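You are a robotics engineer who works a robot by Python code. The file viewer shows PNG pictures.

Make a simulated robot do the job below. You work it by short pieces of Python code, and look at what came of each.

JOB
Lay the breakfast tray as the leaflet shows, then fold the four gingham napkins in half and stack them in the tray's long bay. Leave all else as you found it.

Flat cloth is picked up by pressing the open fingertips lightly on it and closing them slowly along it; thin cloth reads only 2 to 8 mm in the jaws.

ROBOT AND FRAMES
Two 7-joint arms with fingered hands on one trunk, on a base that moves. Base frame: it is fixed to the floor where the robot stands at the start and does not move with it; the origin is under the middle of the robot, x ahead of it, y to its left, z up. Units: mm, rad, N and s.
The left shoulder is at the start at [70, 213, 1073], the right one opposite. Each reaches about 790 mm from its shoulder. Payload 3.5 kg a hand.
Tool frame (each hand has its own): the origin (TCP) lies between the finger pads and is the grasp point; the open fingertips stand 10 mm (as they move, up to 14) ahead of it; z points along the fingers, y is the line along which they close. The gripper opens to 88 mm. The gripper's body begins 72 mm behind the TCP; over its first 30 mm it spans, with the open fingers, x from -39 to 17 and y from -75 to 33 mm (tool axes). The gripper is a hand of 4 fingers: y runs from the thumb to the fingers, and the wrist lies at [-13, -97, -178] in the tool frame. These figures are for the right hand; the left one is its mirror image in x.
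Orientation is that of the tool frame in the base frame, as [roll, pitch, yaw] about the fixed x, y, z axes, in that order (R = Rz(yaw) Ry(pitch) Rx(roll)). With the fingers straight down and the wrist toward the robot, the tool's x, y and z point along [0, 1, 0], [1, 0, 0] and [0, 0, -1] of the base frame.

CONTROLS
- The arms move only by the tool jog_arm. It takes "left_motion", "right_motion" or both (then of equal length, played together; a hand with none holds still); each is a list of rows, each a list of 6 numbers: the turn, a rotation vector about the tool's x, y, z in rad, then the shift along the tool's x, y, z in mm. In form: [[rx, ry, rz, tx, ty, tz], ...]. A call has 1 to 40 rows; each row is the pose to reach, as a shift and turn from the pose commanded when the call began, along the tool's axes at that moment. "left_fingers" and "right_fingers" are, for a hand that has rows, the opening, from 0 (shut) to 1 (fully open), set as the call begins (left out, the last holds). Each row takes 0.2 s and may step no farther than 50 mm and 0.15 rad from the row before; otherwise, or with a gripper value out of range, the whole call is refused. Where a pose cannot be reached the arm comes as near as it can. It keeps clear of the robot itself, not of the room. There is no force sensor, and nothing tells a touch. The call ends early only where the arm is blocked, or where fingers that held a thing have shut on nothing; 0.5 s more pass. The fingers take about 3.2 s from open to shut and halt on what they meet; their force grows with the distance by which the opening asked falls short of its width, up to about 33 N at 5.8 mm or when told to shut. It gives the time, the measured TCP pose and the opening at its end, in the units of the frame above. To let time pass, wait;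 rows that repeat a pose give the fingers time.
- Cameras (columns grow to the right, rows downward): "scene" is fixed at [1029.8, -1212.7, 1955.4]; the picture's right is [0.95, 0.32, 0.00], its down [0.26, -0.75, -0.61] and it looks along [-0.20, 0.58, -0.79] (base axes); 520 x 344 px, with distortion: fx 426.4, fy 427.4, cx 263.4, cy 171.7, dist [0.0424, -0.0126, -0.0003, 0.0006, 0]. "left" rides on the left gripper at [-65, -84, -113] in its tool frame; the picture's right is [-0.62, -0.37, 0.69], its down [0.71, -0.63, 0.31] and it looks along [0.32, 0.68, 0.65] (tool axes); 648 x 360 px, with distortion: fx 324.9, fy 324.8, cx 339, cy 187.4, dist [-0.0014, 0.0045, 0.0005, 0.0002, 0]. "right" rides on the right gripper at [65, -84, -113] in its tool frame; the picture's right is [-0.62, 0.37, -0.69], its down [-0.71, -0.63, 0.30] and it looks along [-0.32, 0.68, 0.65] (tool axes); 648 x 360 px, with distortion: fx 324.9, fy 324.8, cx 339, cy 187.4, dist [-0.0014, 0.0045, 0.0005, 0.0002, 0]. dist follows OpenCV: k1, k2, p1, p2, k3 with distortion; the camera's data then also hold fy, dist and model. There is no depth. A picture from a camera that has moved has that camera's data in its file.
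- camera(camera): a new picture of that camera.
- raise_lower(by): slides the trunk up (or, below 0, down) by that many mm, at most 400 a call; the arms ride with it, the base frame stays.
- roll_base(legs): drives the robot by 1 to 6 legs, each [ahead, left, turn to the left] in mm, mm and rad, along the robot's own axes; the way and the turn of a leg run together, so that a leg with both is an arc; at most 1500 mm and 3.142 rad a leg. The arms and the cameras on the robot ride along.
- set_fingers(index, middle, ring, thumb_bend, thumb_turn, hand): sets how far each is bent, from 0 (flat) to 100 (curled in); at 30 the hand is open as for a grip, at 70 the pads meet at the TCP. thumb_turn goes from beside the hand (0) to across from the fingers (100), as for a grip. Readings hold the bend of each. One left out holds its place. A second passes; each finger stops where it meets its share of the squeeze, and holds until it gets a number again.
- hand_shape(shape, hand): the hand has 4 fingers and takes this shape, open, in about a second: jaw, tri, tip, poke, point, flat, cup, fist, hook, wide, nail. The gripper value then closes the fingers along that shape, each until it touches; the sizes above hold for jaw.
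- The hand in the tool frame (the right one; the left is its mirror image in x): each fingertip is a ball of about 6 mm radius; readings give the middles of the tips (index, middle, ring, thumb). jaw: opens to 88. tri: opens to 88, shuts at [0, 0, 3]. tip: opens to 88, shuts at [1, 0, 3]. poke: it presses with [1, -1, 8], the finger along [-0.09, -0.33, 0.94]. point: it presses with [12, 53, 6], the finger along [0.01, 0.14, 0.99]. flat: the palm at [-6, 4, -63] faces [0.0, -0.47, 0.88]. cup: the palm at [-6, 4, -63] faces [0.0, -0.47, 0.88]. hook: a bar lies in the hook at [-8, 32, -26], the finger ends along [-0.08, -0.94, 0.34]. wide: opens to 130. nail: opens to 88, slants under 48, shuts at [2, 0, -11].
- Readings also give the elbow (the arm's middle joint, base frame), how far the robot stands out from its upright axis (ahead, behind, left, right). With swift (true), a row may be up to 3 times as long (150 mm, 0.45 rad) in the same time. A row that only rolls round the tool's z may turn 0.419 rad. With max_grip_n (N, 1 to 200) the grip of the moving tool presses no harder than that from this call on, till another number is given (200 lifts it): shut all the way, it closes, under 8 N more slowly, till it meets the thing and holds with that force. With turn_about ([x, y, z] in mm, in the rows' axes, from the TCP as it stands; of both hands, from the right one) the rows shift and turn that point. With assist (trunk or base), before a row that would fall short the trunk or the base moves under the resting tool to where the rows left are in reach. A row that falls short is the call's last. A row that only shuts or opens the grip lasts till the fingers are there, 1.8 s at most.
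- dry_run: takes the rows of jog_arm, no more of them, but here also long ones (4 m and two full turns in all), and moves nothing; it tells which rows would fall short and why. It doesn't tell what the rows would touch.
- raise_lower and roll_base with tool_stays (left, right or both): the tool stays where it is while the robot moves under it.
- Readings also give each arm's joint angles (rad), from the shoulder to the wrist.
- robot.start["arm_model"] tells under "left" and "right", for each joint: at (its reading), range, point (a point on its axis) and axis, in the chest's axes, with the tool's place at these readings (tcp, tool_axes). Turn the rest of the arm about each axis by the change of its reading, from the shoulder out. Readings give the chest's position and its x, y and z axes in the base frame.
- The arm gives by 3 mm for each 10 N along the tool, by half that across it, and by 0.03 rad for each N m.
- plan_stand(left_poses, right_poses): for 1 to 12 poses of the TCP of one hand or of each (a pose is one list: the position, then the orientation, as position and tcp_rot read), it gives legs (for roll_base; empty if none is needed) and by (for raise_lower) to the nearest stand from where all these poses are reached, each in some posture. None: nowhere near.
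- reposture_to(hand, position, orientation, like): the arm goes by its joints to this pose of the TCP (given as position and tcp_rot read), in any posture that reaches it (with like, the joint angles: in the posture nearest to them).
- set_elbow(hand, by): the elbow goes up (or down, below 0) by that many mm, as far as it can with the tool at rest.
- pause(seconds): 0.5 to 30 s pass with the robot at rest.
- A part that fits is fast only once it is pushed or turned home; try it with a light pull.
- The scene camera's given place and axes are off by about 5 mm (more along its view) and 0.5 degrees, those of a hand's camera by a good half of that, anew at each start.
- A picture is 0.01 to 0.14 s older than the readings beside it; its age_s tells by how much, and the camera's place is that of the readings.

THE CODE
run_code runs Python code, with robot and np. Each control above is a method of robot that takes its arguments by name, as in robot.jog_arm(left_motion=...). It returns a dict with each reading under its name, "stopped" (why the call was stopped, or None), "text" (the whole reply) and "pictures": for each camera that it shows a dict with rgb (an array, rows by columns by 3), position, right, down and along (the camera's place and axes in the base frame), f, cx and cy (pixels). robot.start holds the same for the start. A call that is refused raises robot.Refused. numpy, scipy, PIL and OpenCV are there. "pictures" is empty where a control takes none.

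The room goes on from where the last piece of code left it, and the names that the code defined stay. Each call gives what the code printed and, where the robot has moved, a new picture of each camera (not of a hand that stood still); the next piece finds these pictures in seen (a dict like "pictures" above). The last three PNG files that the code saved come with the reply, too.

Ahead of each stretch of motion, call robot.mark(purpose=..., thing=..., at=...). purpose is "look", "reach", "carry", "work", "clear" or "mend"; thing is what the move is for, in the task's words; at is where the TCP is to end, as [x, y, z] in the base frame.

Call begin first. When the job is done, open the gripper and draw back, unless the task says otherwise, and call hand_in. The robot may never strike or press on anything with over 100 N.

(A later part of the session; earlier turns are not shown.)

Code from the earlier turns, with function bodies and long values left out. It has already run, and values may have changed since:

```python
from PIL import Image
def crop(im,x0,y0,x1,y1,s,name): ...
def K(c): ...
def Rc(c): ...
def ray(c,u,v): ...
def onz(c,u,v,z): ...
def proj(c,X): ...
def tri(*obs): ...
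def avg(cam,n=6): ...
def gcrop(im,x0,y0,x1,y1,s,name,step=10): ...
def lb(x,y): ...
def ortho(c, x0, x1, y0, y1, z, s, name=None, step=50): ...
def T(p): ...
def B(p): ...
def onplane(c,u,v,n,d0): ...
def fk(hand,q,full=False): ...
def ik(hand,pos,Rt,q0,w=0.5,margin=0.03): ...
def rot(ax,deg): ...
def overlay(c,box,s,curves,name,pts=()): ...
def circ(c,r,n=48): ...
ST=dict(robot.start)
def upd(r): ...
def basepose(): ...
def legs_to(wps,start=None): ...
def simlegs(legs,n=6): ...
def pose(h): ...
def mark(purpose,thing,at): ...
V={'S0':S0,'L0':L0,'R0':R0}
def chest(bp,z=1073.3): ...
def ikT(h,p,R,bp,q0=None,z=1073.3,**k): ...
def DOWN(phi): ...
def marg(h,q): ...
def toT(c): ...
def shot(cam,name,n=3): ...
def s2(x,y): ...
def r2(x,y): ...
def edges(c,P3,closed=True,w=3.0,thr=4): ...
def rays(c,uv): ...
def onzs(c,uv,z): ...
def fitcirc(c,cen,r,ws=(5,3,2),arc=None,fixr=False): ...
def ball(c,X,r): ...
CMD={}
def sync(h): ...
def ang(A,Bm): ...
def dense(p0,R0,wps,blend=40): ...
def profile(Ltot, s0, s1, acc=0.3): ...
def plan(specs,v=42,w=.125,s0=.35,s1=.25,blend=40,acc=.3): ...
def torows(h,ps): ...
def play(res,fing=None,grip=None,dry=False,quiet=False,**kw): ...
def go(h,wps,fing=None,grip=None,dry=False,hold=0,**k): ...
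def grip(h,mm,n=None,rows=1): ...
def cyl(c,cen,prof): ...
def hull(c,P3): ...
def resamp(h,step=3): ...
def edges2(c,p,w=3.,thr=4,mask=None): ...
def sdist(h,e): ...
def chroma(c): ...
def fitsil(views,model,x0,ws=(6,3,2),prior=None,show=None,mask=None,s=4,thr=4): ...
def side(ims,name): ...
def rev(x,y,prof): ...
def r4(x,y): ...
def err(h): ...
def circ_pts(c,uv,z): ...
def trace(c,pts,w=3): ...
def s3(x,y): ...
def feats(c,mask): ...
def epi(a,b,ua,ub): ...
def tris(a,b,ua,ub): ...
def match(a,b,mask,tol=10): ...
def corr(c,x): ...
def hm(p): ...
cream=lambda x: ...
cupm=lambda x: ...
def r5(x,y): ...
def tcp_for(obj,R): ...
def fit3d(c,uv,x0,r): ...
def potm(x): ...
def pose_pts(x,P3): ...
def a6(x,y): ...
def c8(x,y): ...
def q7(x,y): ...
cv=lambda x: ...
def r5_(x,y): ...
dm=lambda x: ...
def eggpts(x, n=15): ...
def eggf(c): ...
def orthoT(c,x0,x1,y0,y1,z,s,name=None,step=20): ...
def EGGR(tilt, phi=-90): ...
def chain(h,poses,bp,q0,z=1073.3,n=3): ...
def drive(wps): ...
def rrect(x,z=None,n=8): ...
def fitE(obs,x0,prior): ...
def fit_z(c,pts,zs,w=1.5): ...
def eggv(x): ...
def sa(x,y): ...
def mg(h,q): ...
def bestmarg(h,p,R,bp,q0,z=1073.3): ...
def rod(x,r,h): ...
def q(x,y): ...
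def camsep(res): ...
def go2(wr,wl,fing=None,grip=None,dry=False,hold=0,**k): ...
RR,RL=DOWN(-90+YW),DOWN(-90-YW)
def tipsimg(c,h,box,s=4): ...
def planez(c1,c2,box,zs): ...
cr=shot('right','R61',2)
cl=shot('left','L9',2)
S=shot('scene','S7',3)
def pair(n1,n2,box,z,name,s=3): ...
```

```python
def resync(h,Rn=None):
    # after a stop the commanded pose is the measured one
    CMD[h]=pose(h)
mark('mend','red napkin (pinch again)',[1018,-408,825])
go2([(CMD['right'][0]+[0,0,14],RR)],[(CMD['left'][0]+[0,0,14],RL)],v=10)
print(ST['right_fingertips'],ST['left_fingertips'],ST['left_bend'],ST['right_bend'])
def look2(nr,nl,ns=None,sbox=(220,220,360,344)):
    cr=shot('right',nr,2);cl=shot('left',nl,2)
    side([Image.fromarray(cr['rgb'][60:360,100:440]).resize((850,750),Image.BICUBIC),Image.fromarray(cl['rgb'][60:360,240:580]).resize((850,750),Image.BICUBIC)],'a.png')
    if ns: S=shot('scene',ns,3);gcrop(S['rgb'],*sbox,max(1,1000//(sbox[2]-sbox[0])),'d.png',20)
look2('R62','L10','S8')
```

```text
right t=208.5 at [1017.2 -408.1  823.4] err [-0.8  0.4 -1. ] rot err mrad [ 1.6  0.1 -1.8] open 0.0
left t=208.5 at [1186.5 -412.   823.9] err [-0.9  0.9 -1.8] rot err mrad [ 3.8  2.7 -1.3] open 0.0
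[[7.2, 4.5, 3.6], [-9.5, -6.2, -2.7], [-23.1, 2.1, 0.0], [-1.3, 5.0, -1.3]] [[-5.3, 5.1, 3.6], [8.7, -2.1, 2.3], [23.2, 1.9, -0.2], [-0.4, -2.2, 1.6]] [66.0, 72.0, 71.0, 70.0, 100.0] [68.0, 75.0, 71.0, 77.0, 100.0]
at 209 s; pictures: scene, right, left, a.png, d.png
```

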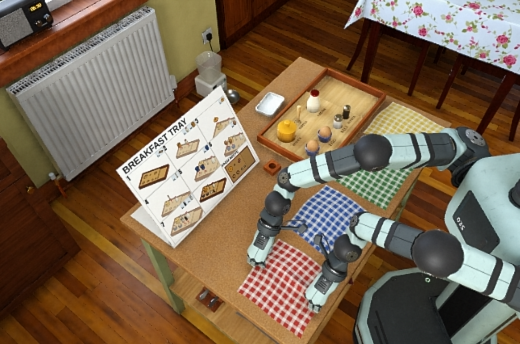

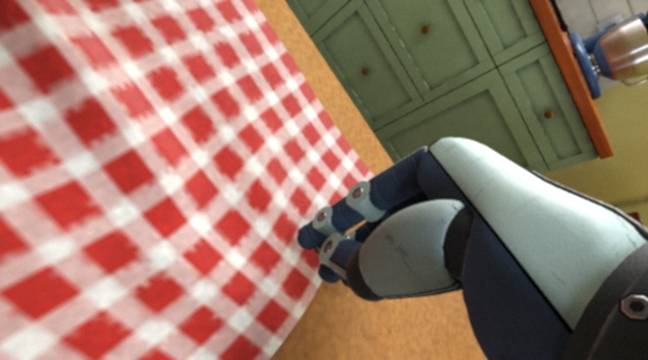

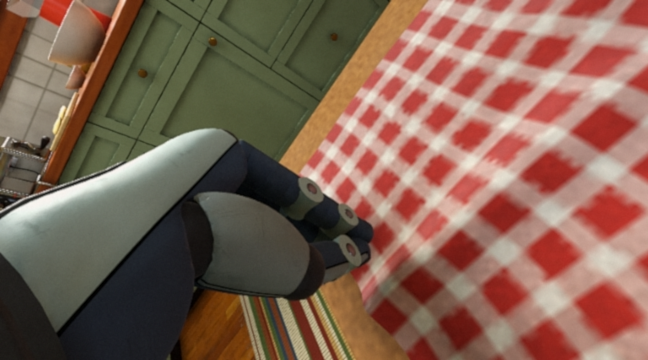

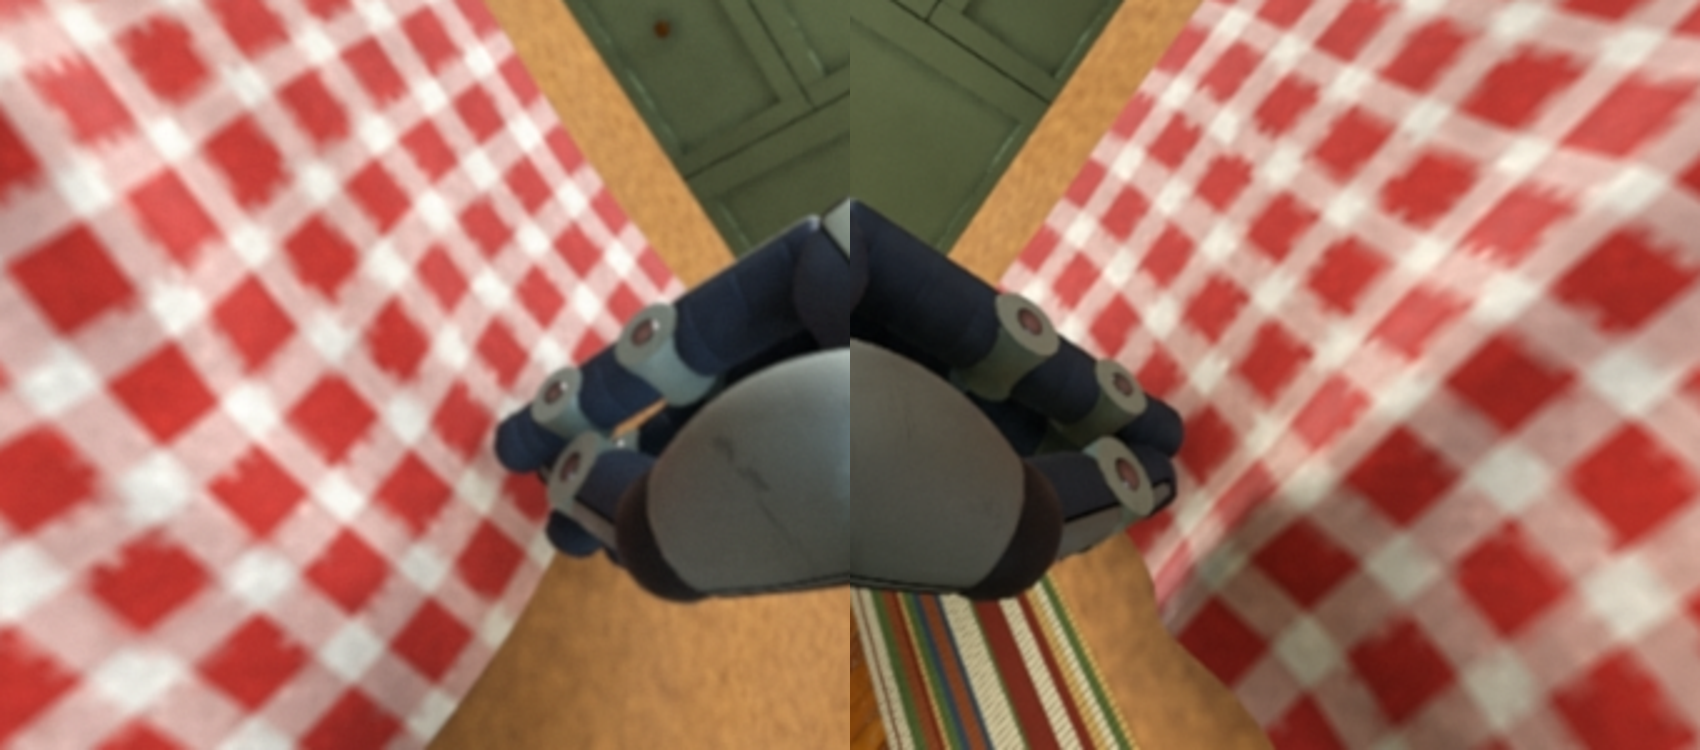

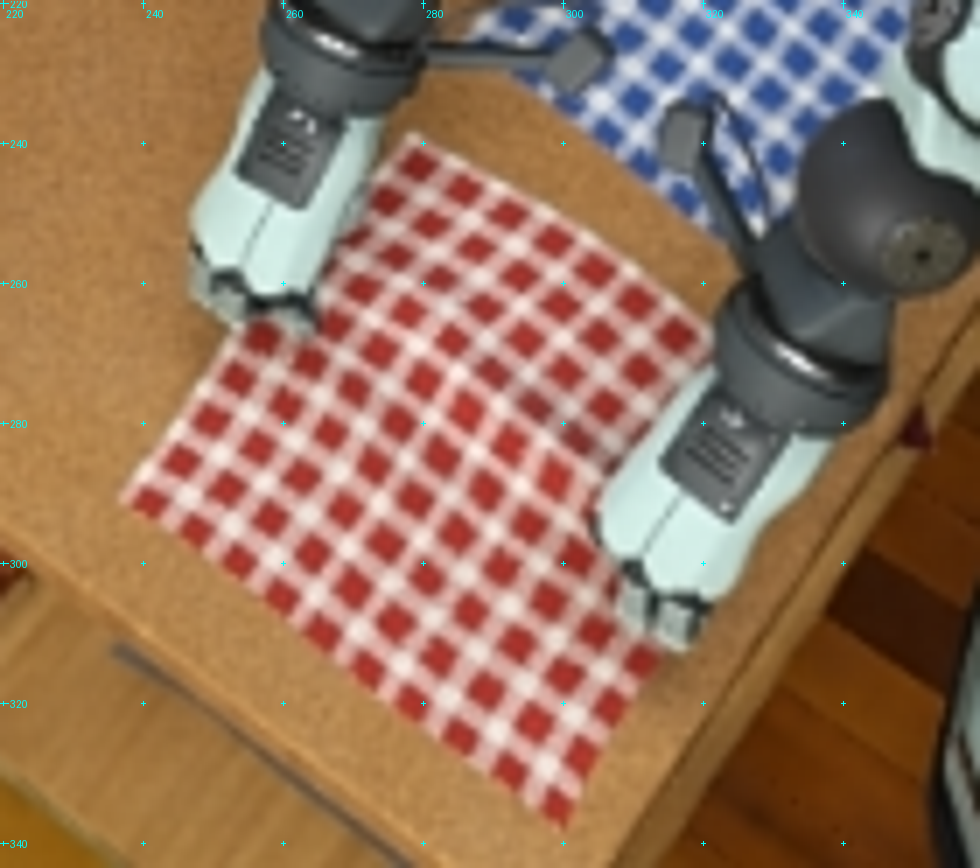

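```python
er,el=err('right'),err('left')
RR2=rot('x',-0.4)@RR;RL2=rot('x',-0.4)@RL
print('thumb dz from tilt',(RR2@[0,-44,0])[2])
tr=np.array([1020,-407,808.6])-er;tl=np.array([1183,-411,809.2])-el
ps={h:[(CMD[h][0]*(1-f)+(t+[0,0,10])*f,R_) for f in np.linspace(0,1,12)[1:]]+[(t+[0,0,dz],R_) for dz in(7,4,1.5,0)] for h,t,R_ in(('right',tr,RR2),('left',tl,RL2))}
play(ps,78)
print(ST['right_fingertips'],ST['left_fingertips'])
look2('R63','L11')
```

```text
thumb dz from tilt -0.3060065577724187
right t=212.2 at [1019.7 -406.6  809.5] err [-1.2  0.8 -0.1] rot err mrad [-7.6 -1.3 -1.8] open 76.5
left t=212.2 at [1183.  -411.5  810.7] err [-0.9  0.4 -0.3] rot err mrad [ 0.3 -0.4 -2.3] open 77.8
[[5.6, 41.6, 5.9], [-9.7, 45.5, 3.3], [-22.5, 45.9, 0.1], [0.3, -44.6, 2.1]] [[-4.6, 41.7, 4.2], [9.4, 44.8, 3.9], [23.2, 45.3, -0.4], [0.0, -46.4, 1.7]]
at 212 s; pictures: scene, right, left, a.png
```

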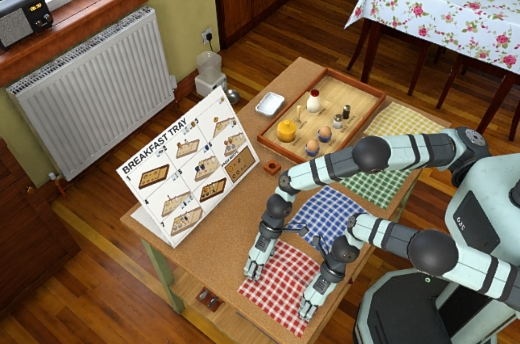

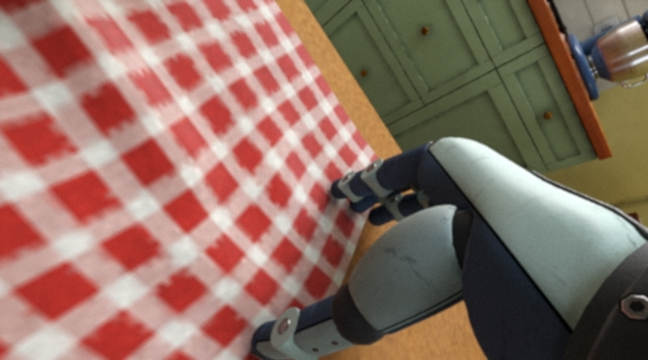

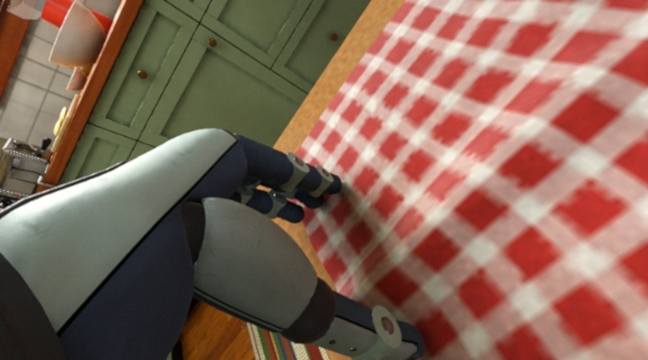

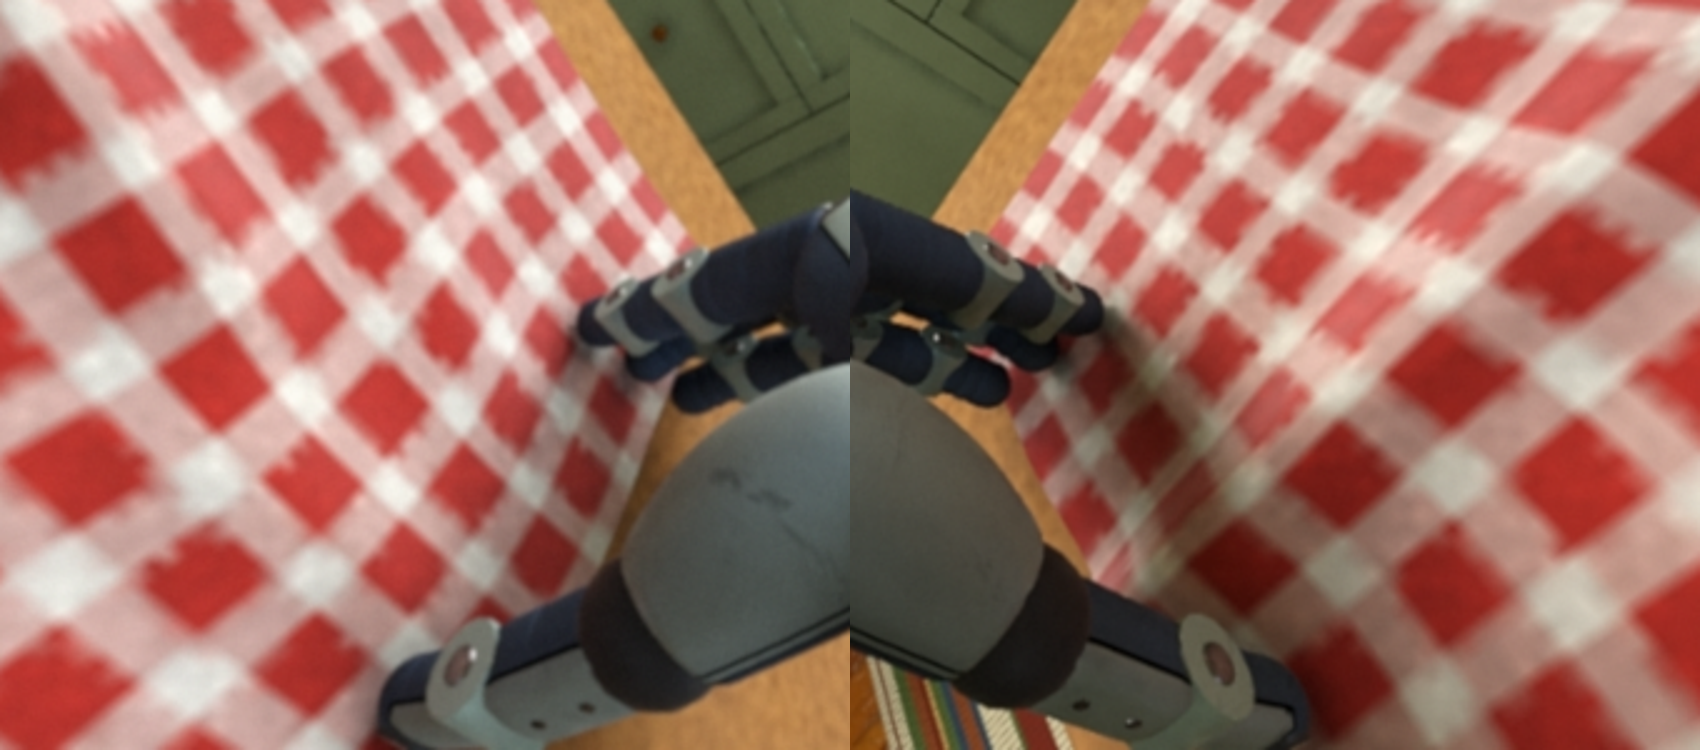

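```python
mark('work','red napkin (pinch its middle line)',[1020,-407,809])
play({'right':[(CMD['right'][0]+[0,0,-.6],RR2)]*7,'left':[CMD['left']]*7},44,6)
print(ST['right_fingertips'],ST['left_fingertips'])
look2('R64','L12','S9')
```

```text
right t=214.9 at [1020.7 -407.9  809.5] err [-0.2 -0.5  0.5] rot err mrad [-5.7  0.9 -3.8] open 34.7
left t=214.9 at [1183.1 -413.2  811.2] err [-0.8 -1.3  0.2] rot err mrad [-3.7 -1.1 -2.3] open 34.9
[[4.6, 24.6, 3.3], [-9.4, 24.0, 2.8], [-22.9, 18.0, 0.1], [-0.1, -23.7, 2.7]] [[-5.4, 23.4, 3.0], [8.5, 25.9, 3.3], [23.3, 18.3, -0.4], [-0.1, -22.7, 2.3]]
at 215 s; pictures: scene, right, left, a.png, d.png
```

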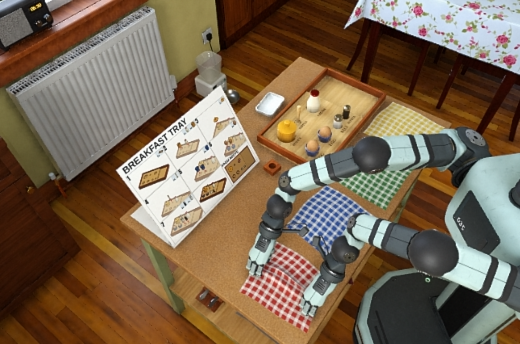

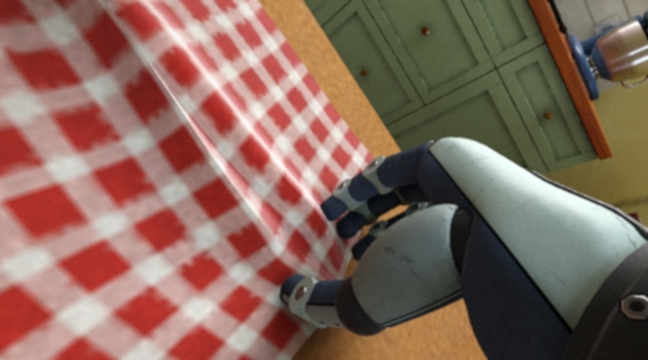

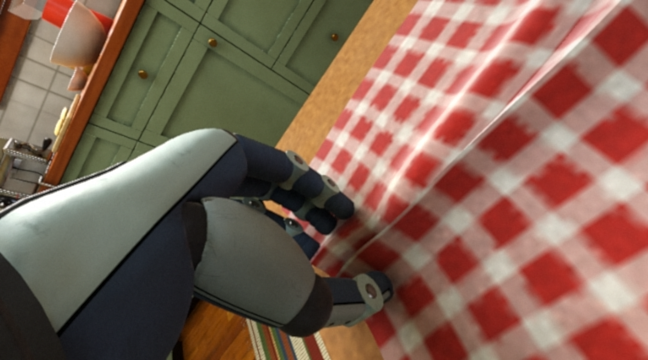

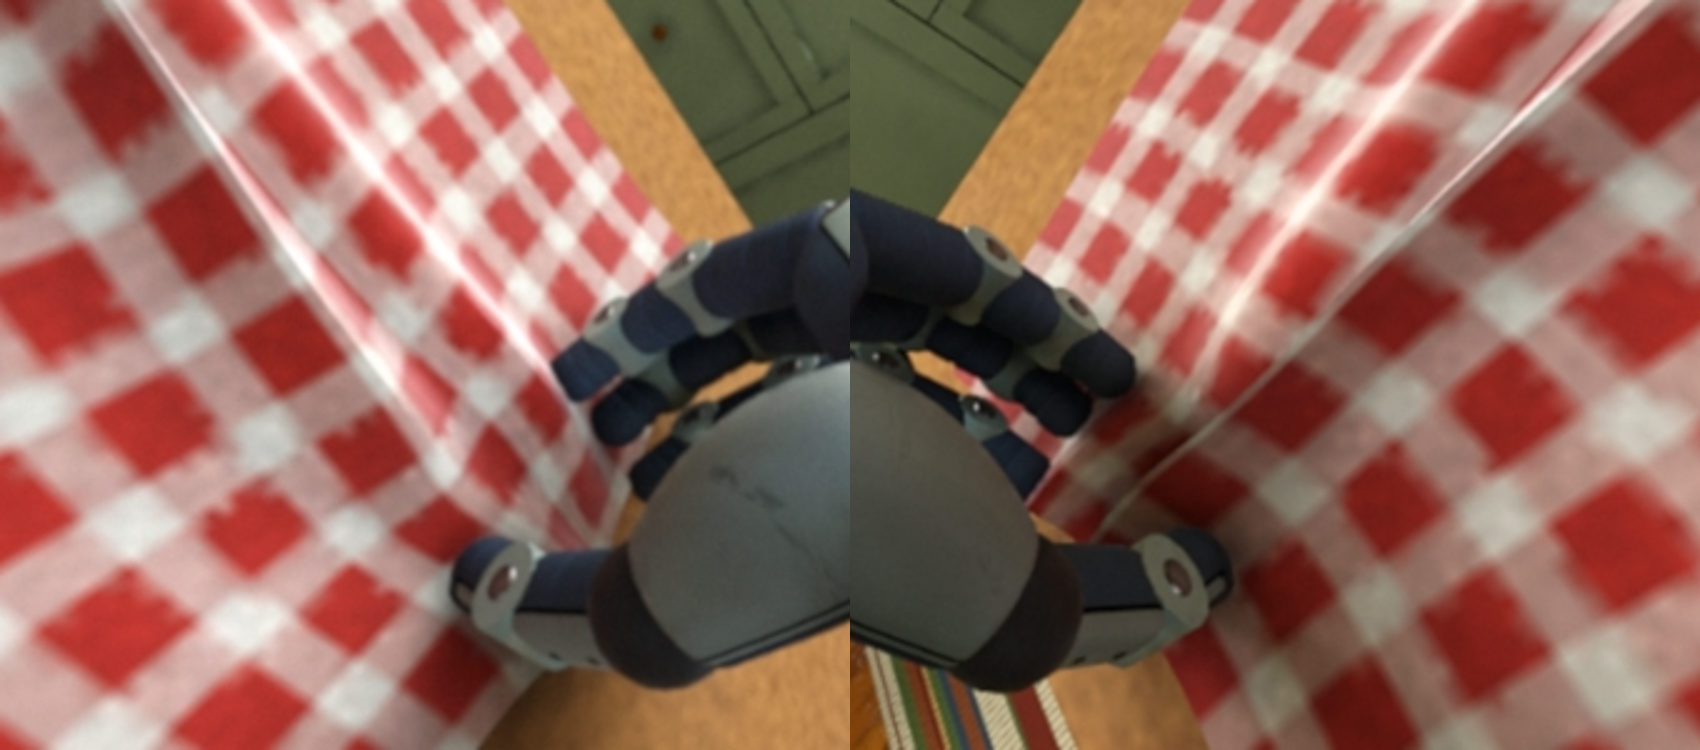

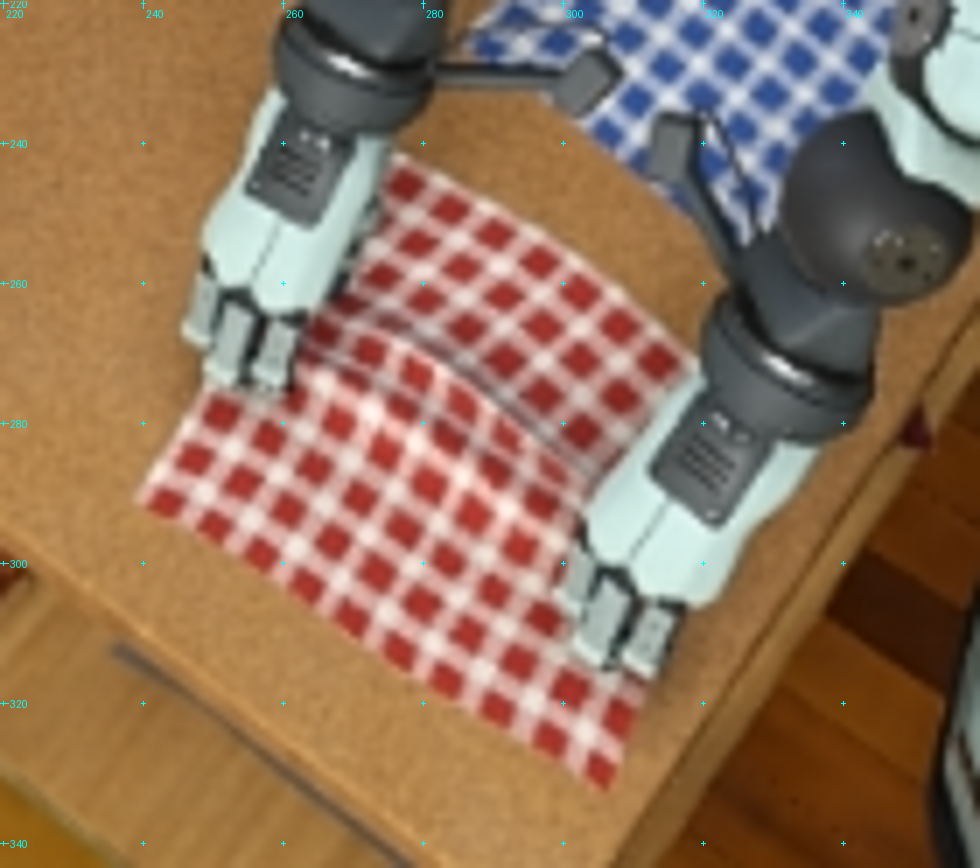

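```python
pair('S8','S9',(970,1250,-560,-270),803,'c.png',2.6)
Image.fromarray(V['R64']['rgb'][:,:420]).resize((1260,1080),Image.BICUBIC).save('a.png')
Image.fromarray(V['L12']['rgb'][:,250:]).resize((1194,1080),Image.BICUBIC).save('b.png')
```

```text
at 215 s; pictures: c.png, a.png, b.png
```

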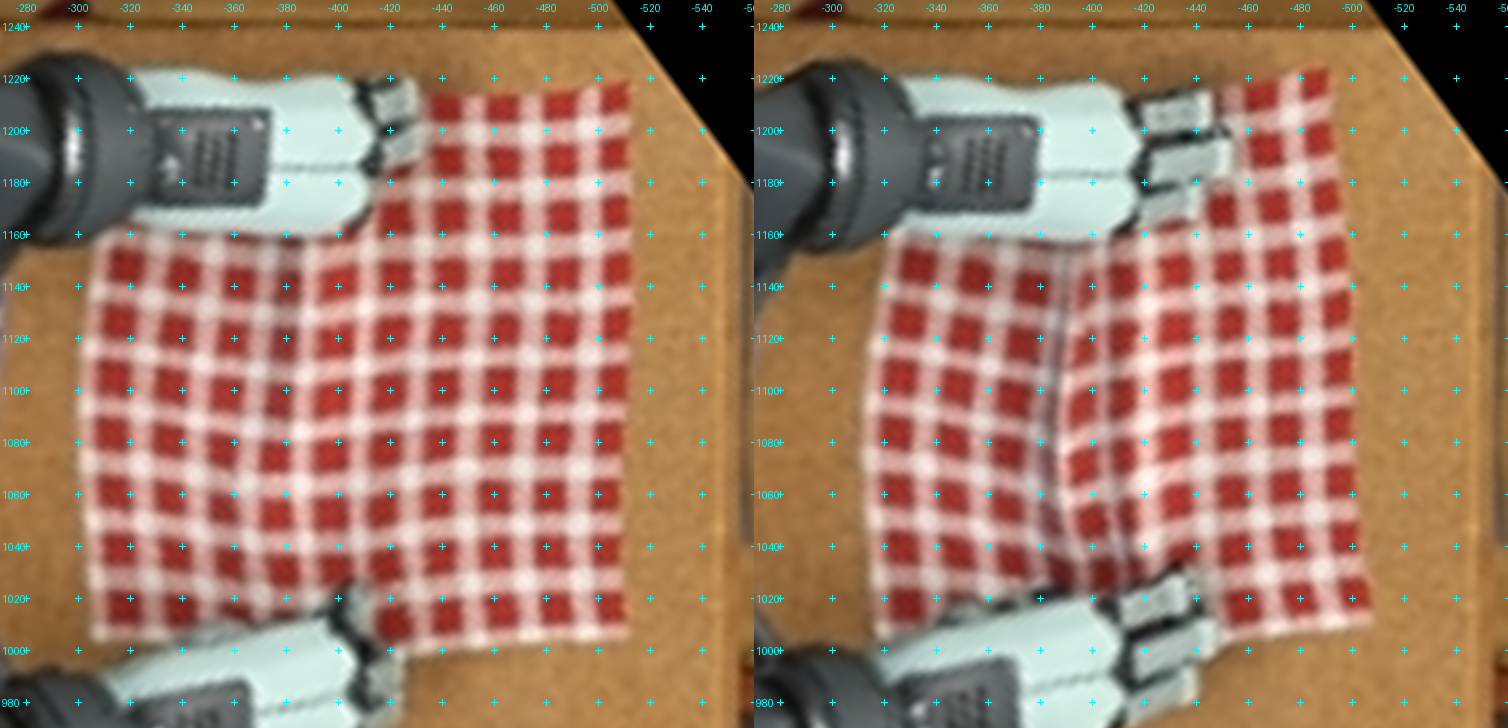

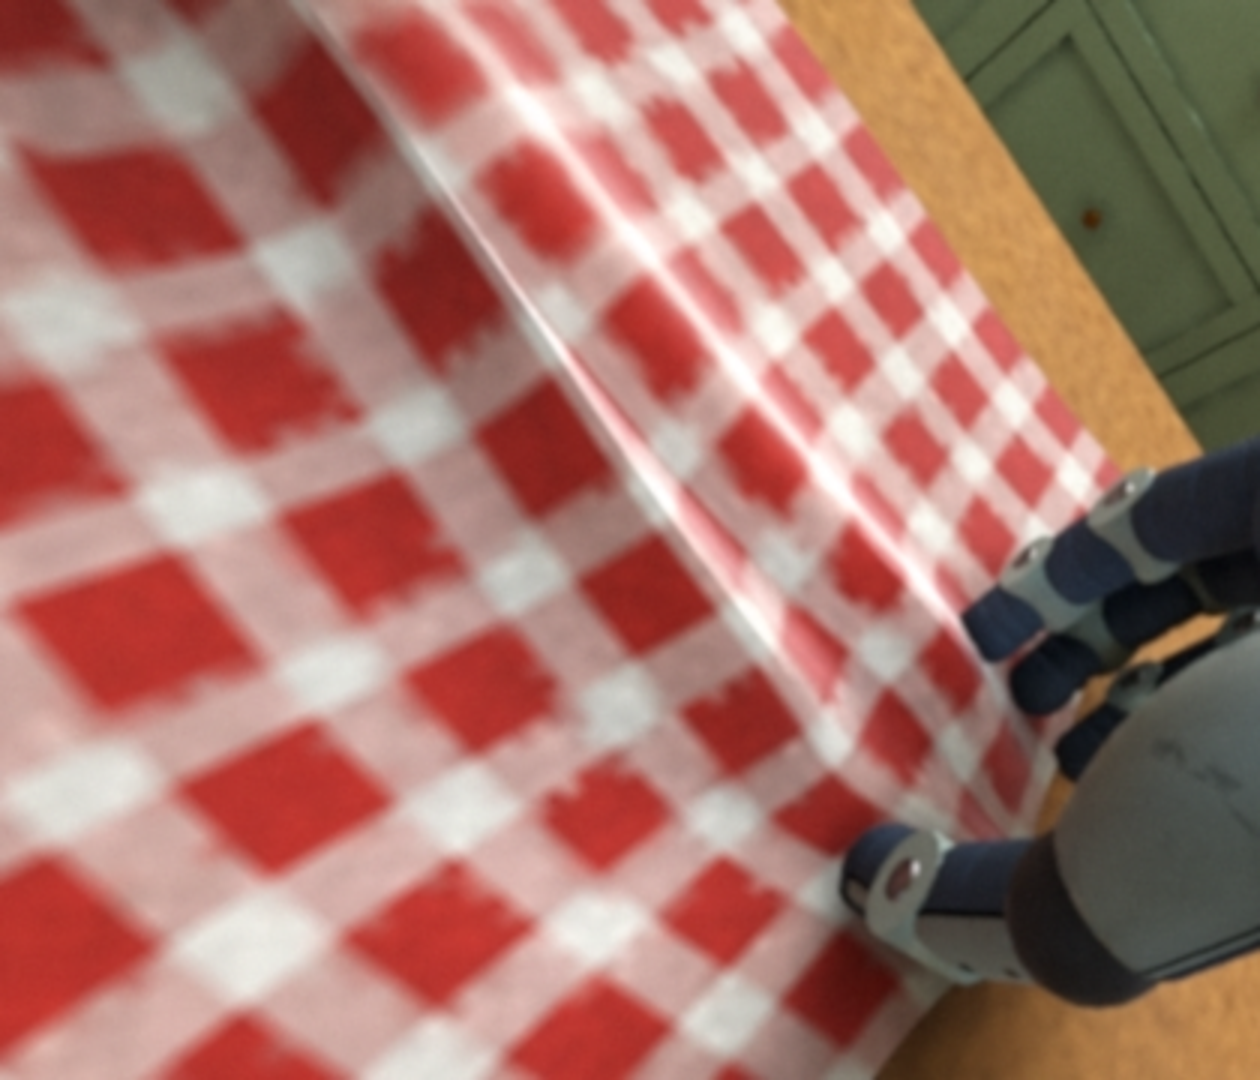

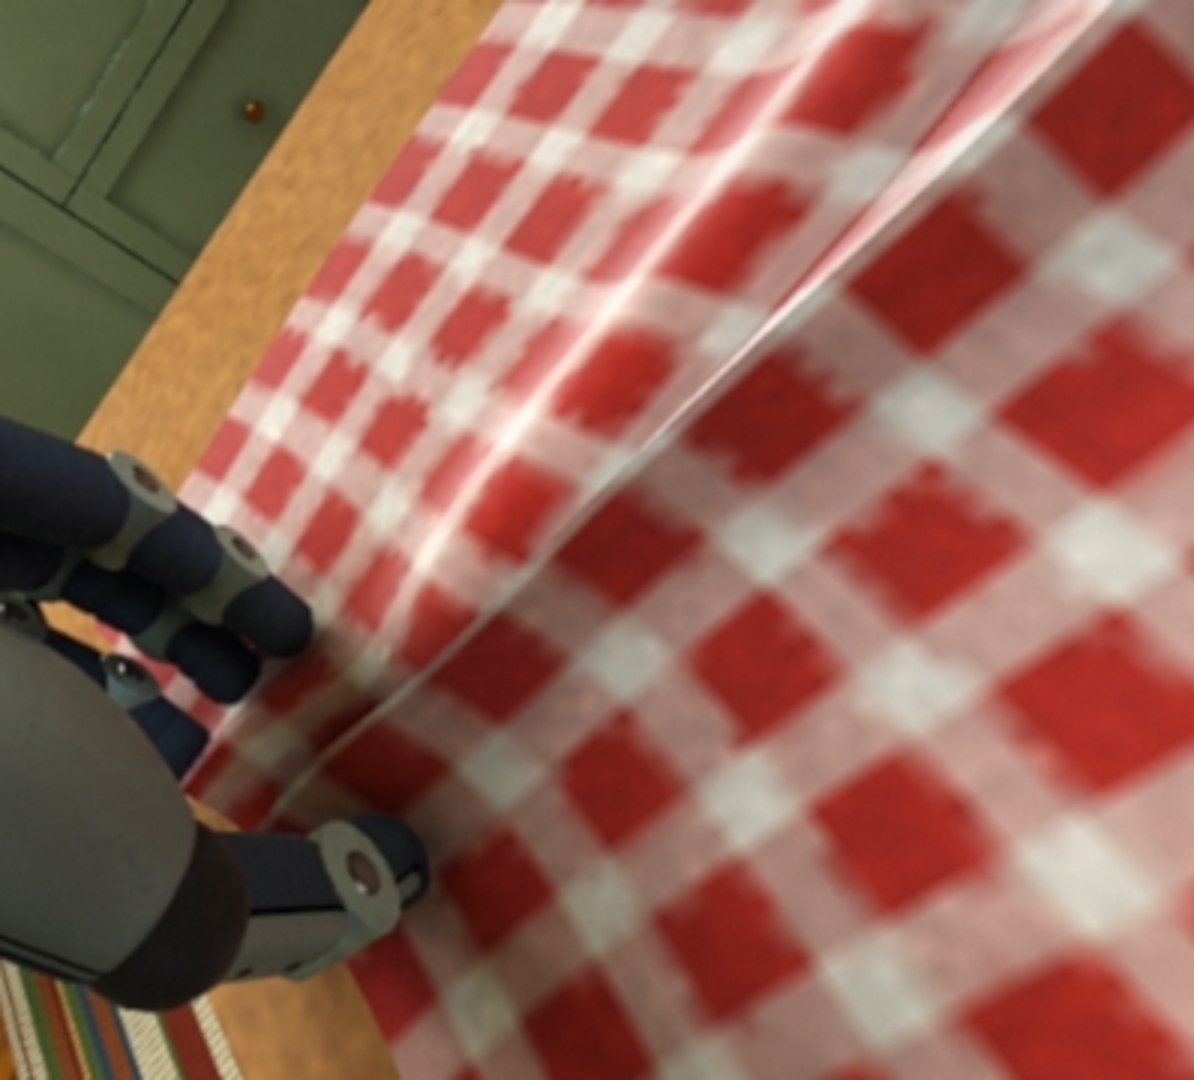

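```python
mark('mend','red napkin (smooth out the double ridge)',[1020,-407,809])
play({'right':[(CMD['right'][0]+[0,0,-.3],RR2)]*10,'left':[(CMD['left'][0]+[0,0,-.3],RL2)]*10},88)
print(ST['right_fingertips'],ST['left_fingertips'])
look2('R65','L13','S10')
pair('S9','S10',(970,1250,-560,-270),803,'c.png',2.6)
import os
Image.open('a.png').save('a.png');Image.open('c.png').save('c.png')
```

```text
right t=218.7 at [1020.4 -407.8  808.6] err [-0.5 -0.5 -0.1] rot err mrad [-8.7  0.7 -3.8] open 87.8
left t=218.7 at [1183.2 -411.6  810.3] err [-0.7  0.2 -0.4] rot err mrad [-0.9 -3.3 -1.3] open 85.0
[[5.2, 48.9, 2.2], [-8.8, 50.5, 3.0], [-24.3, 49.6, -0.2], [-0.2, -50.0, 1.1]] [[-5.1, 50.4, 1.8], [8.8, 49.3, 3.2], [23.3, 49.6, 1.3], [0.5, -52.0, 0.7]]
at 219 s; pictures: scene, right, left, t2.png, a.png, c.png
```

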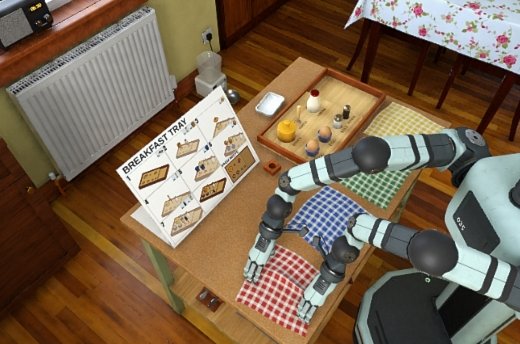

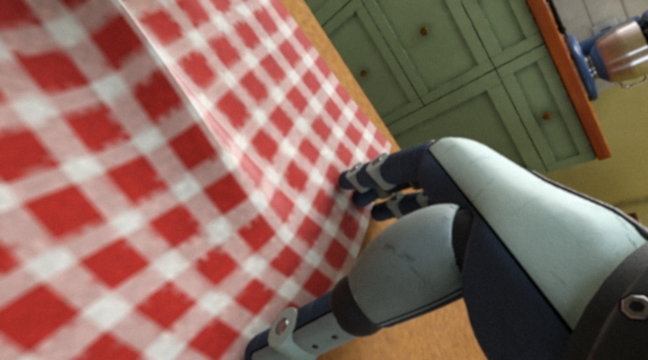

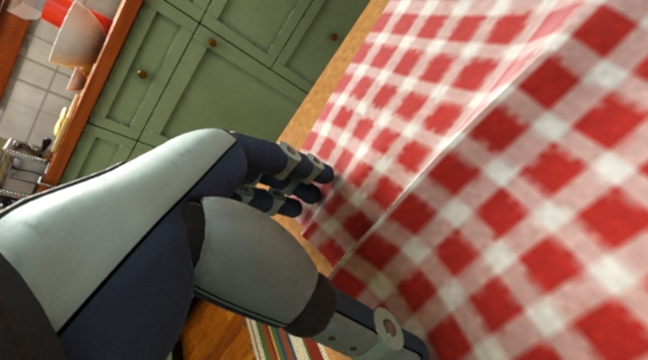

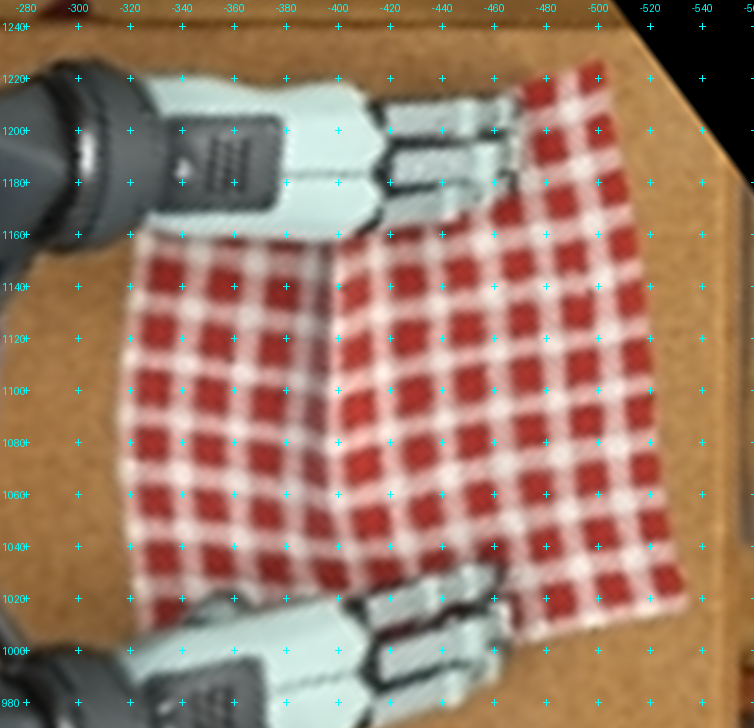

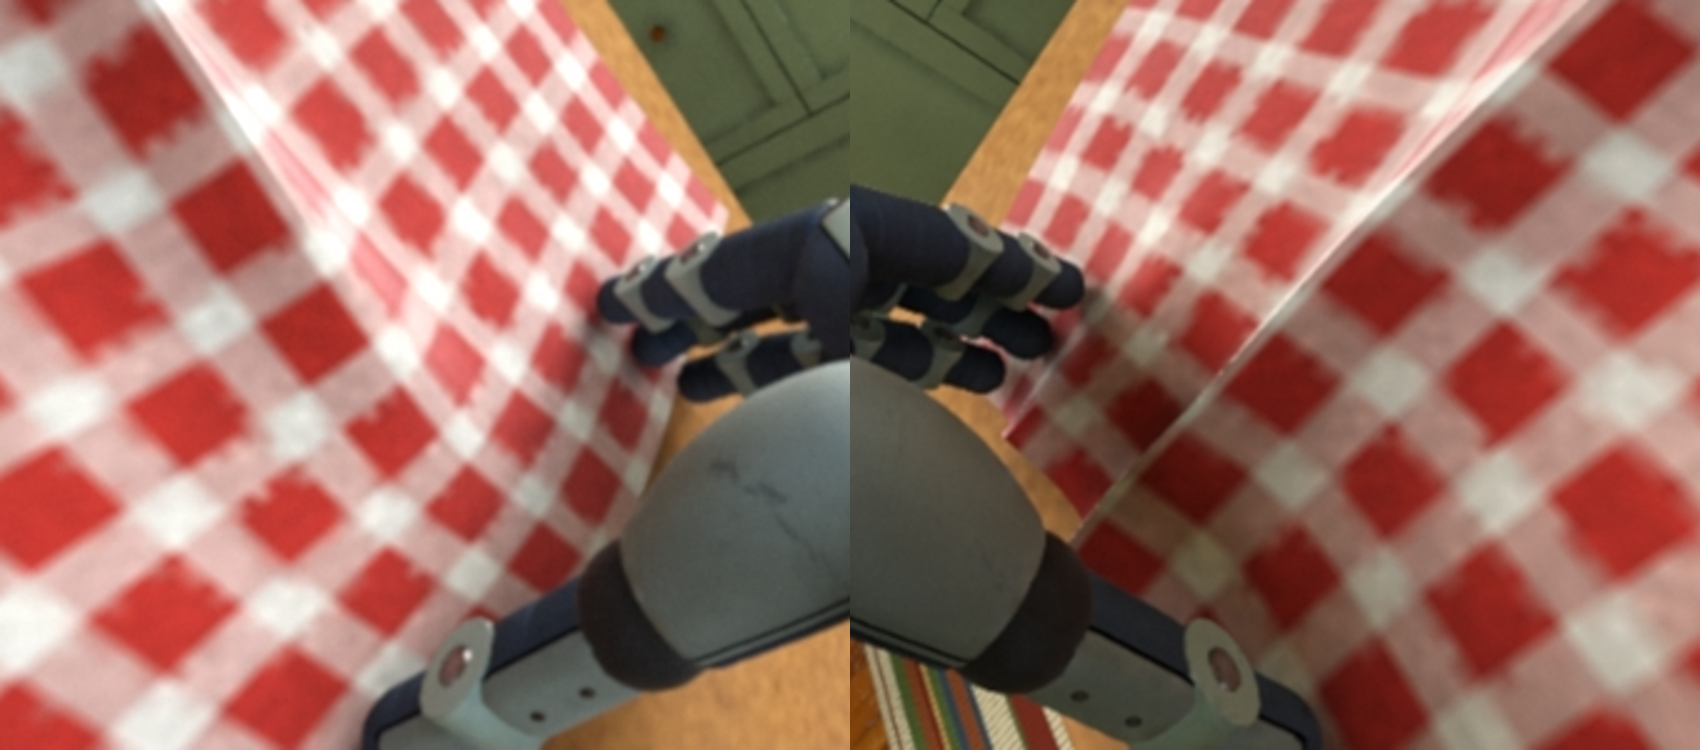

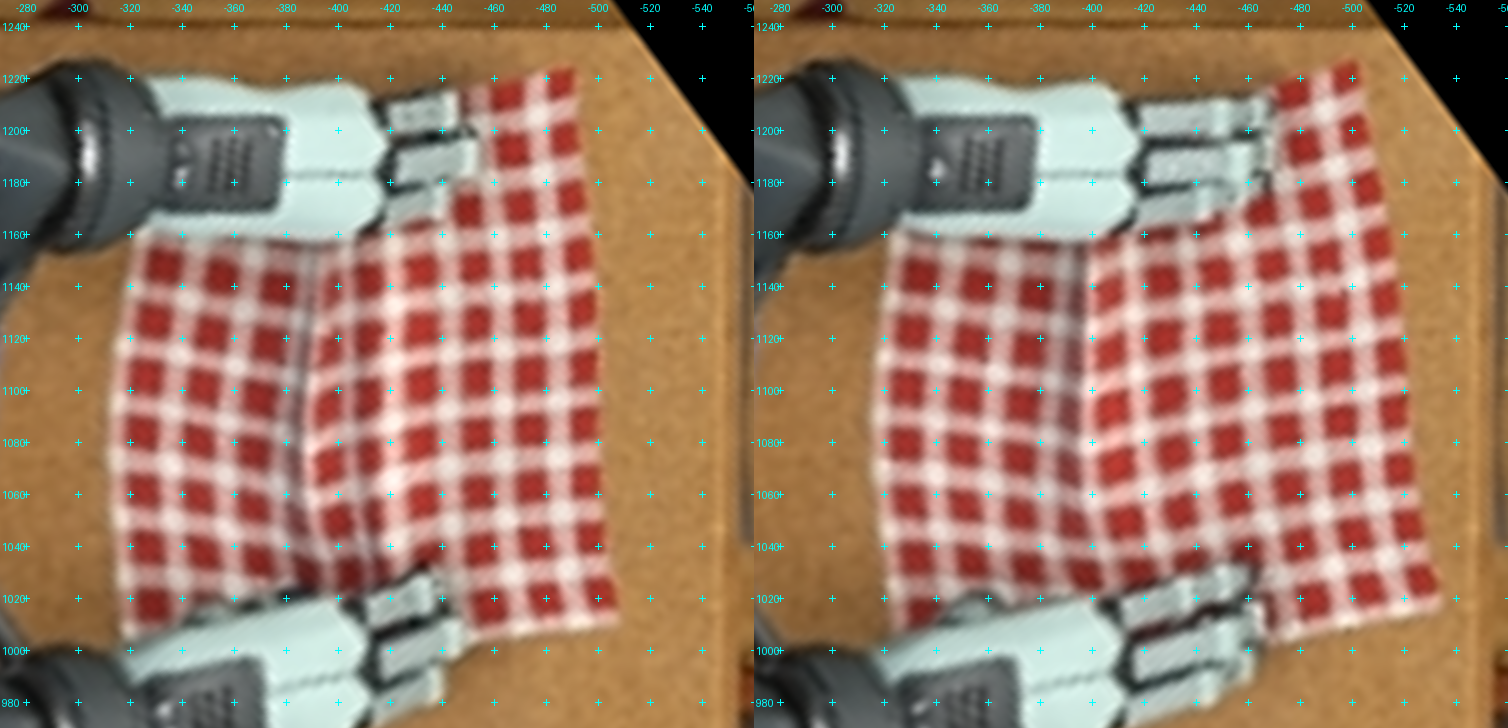

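```python
import inspect
look2('R66','L14','S11')
orthoT(V['S11'],960,1260,-560,480,803,1.5,'b.png',40)
```

```text
at 219 s; pictures: a.png, d.png, b.png
```

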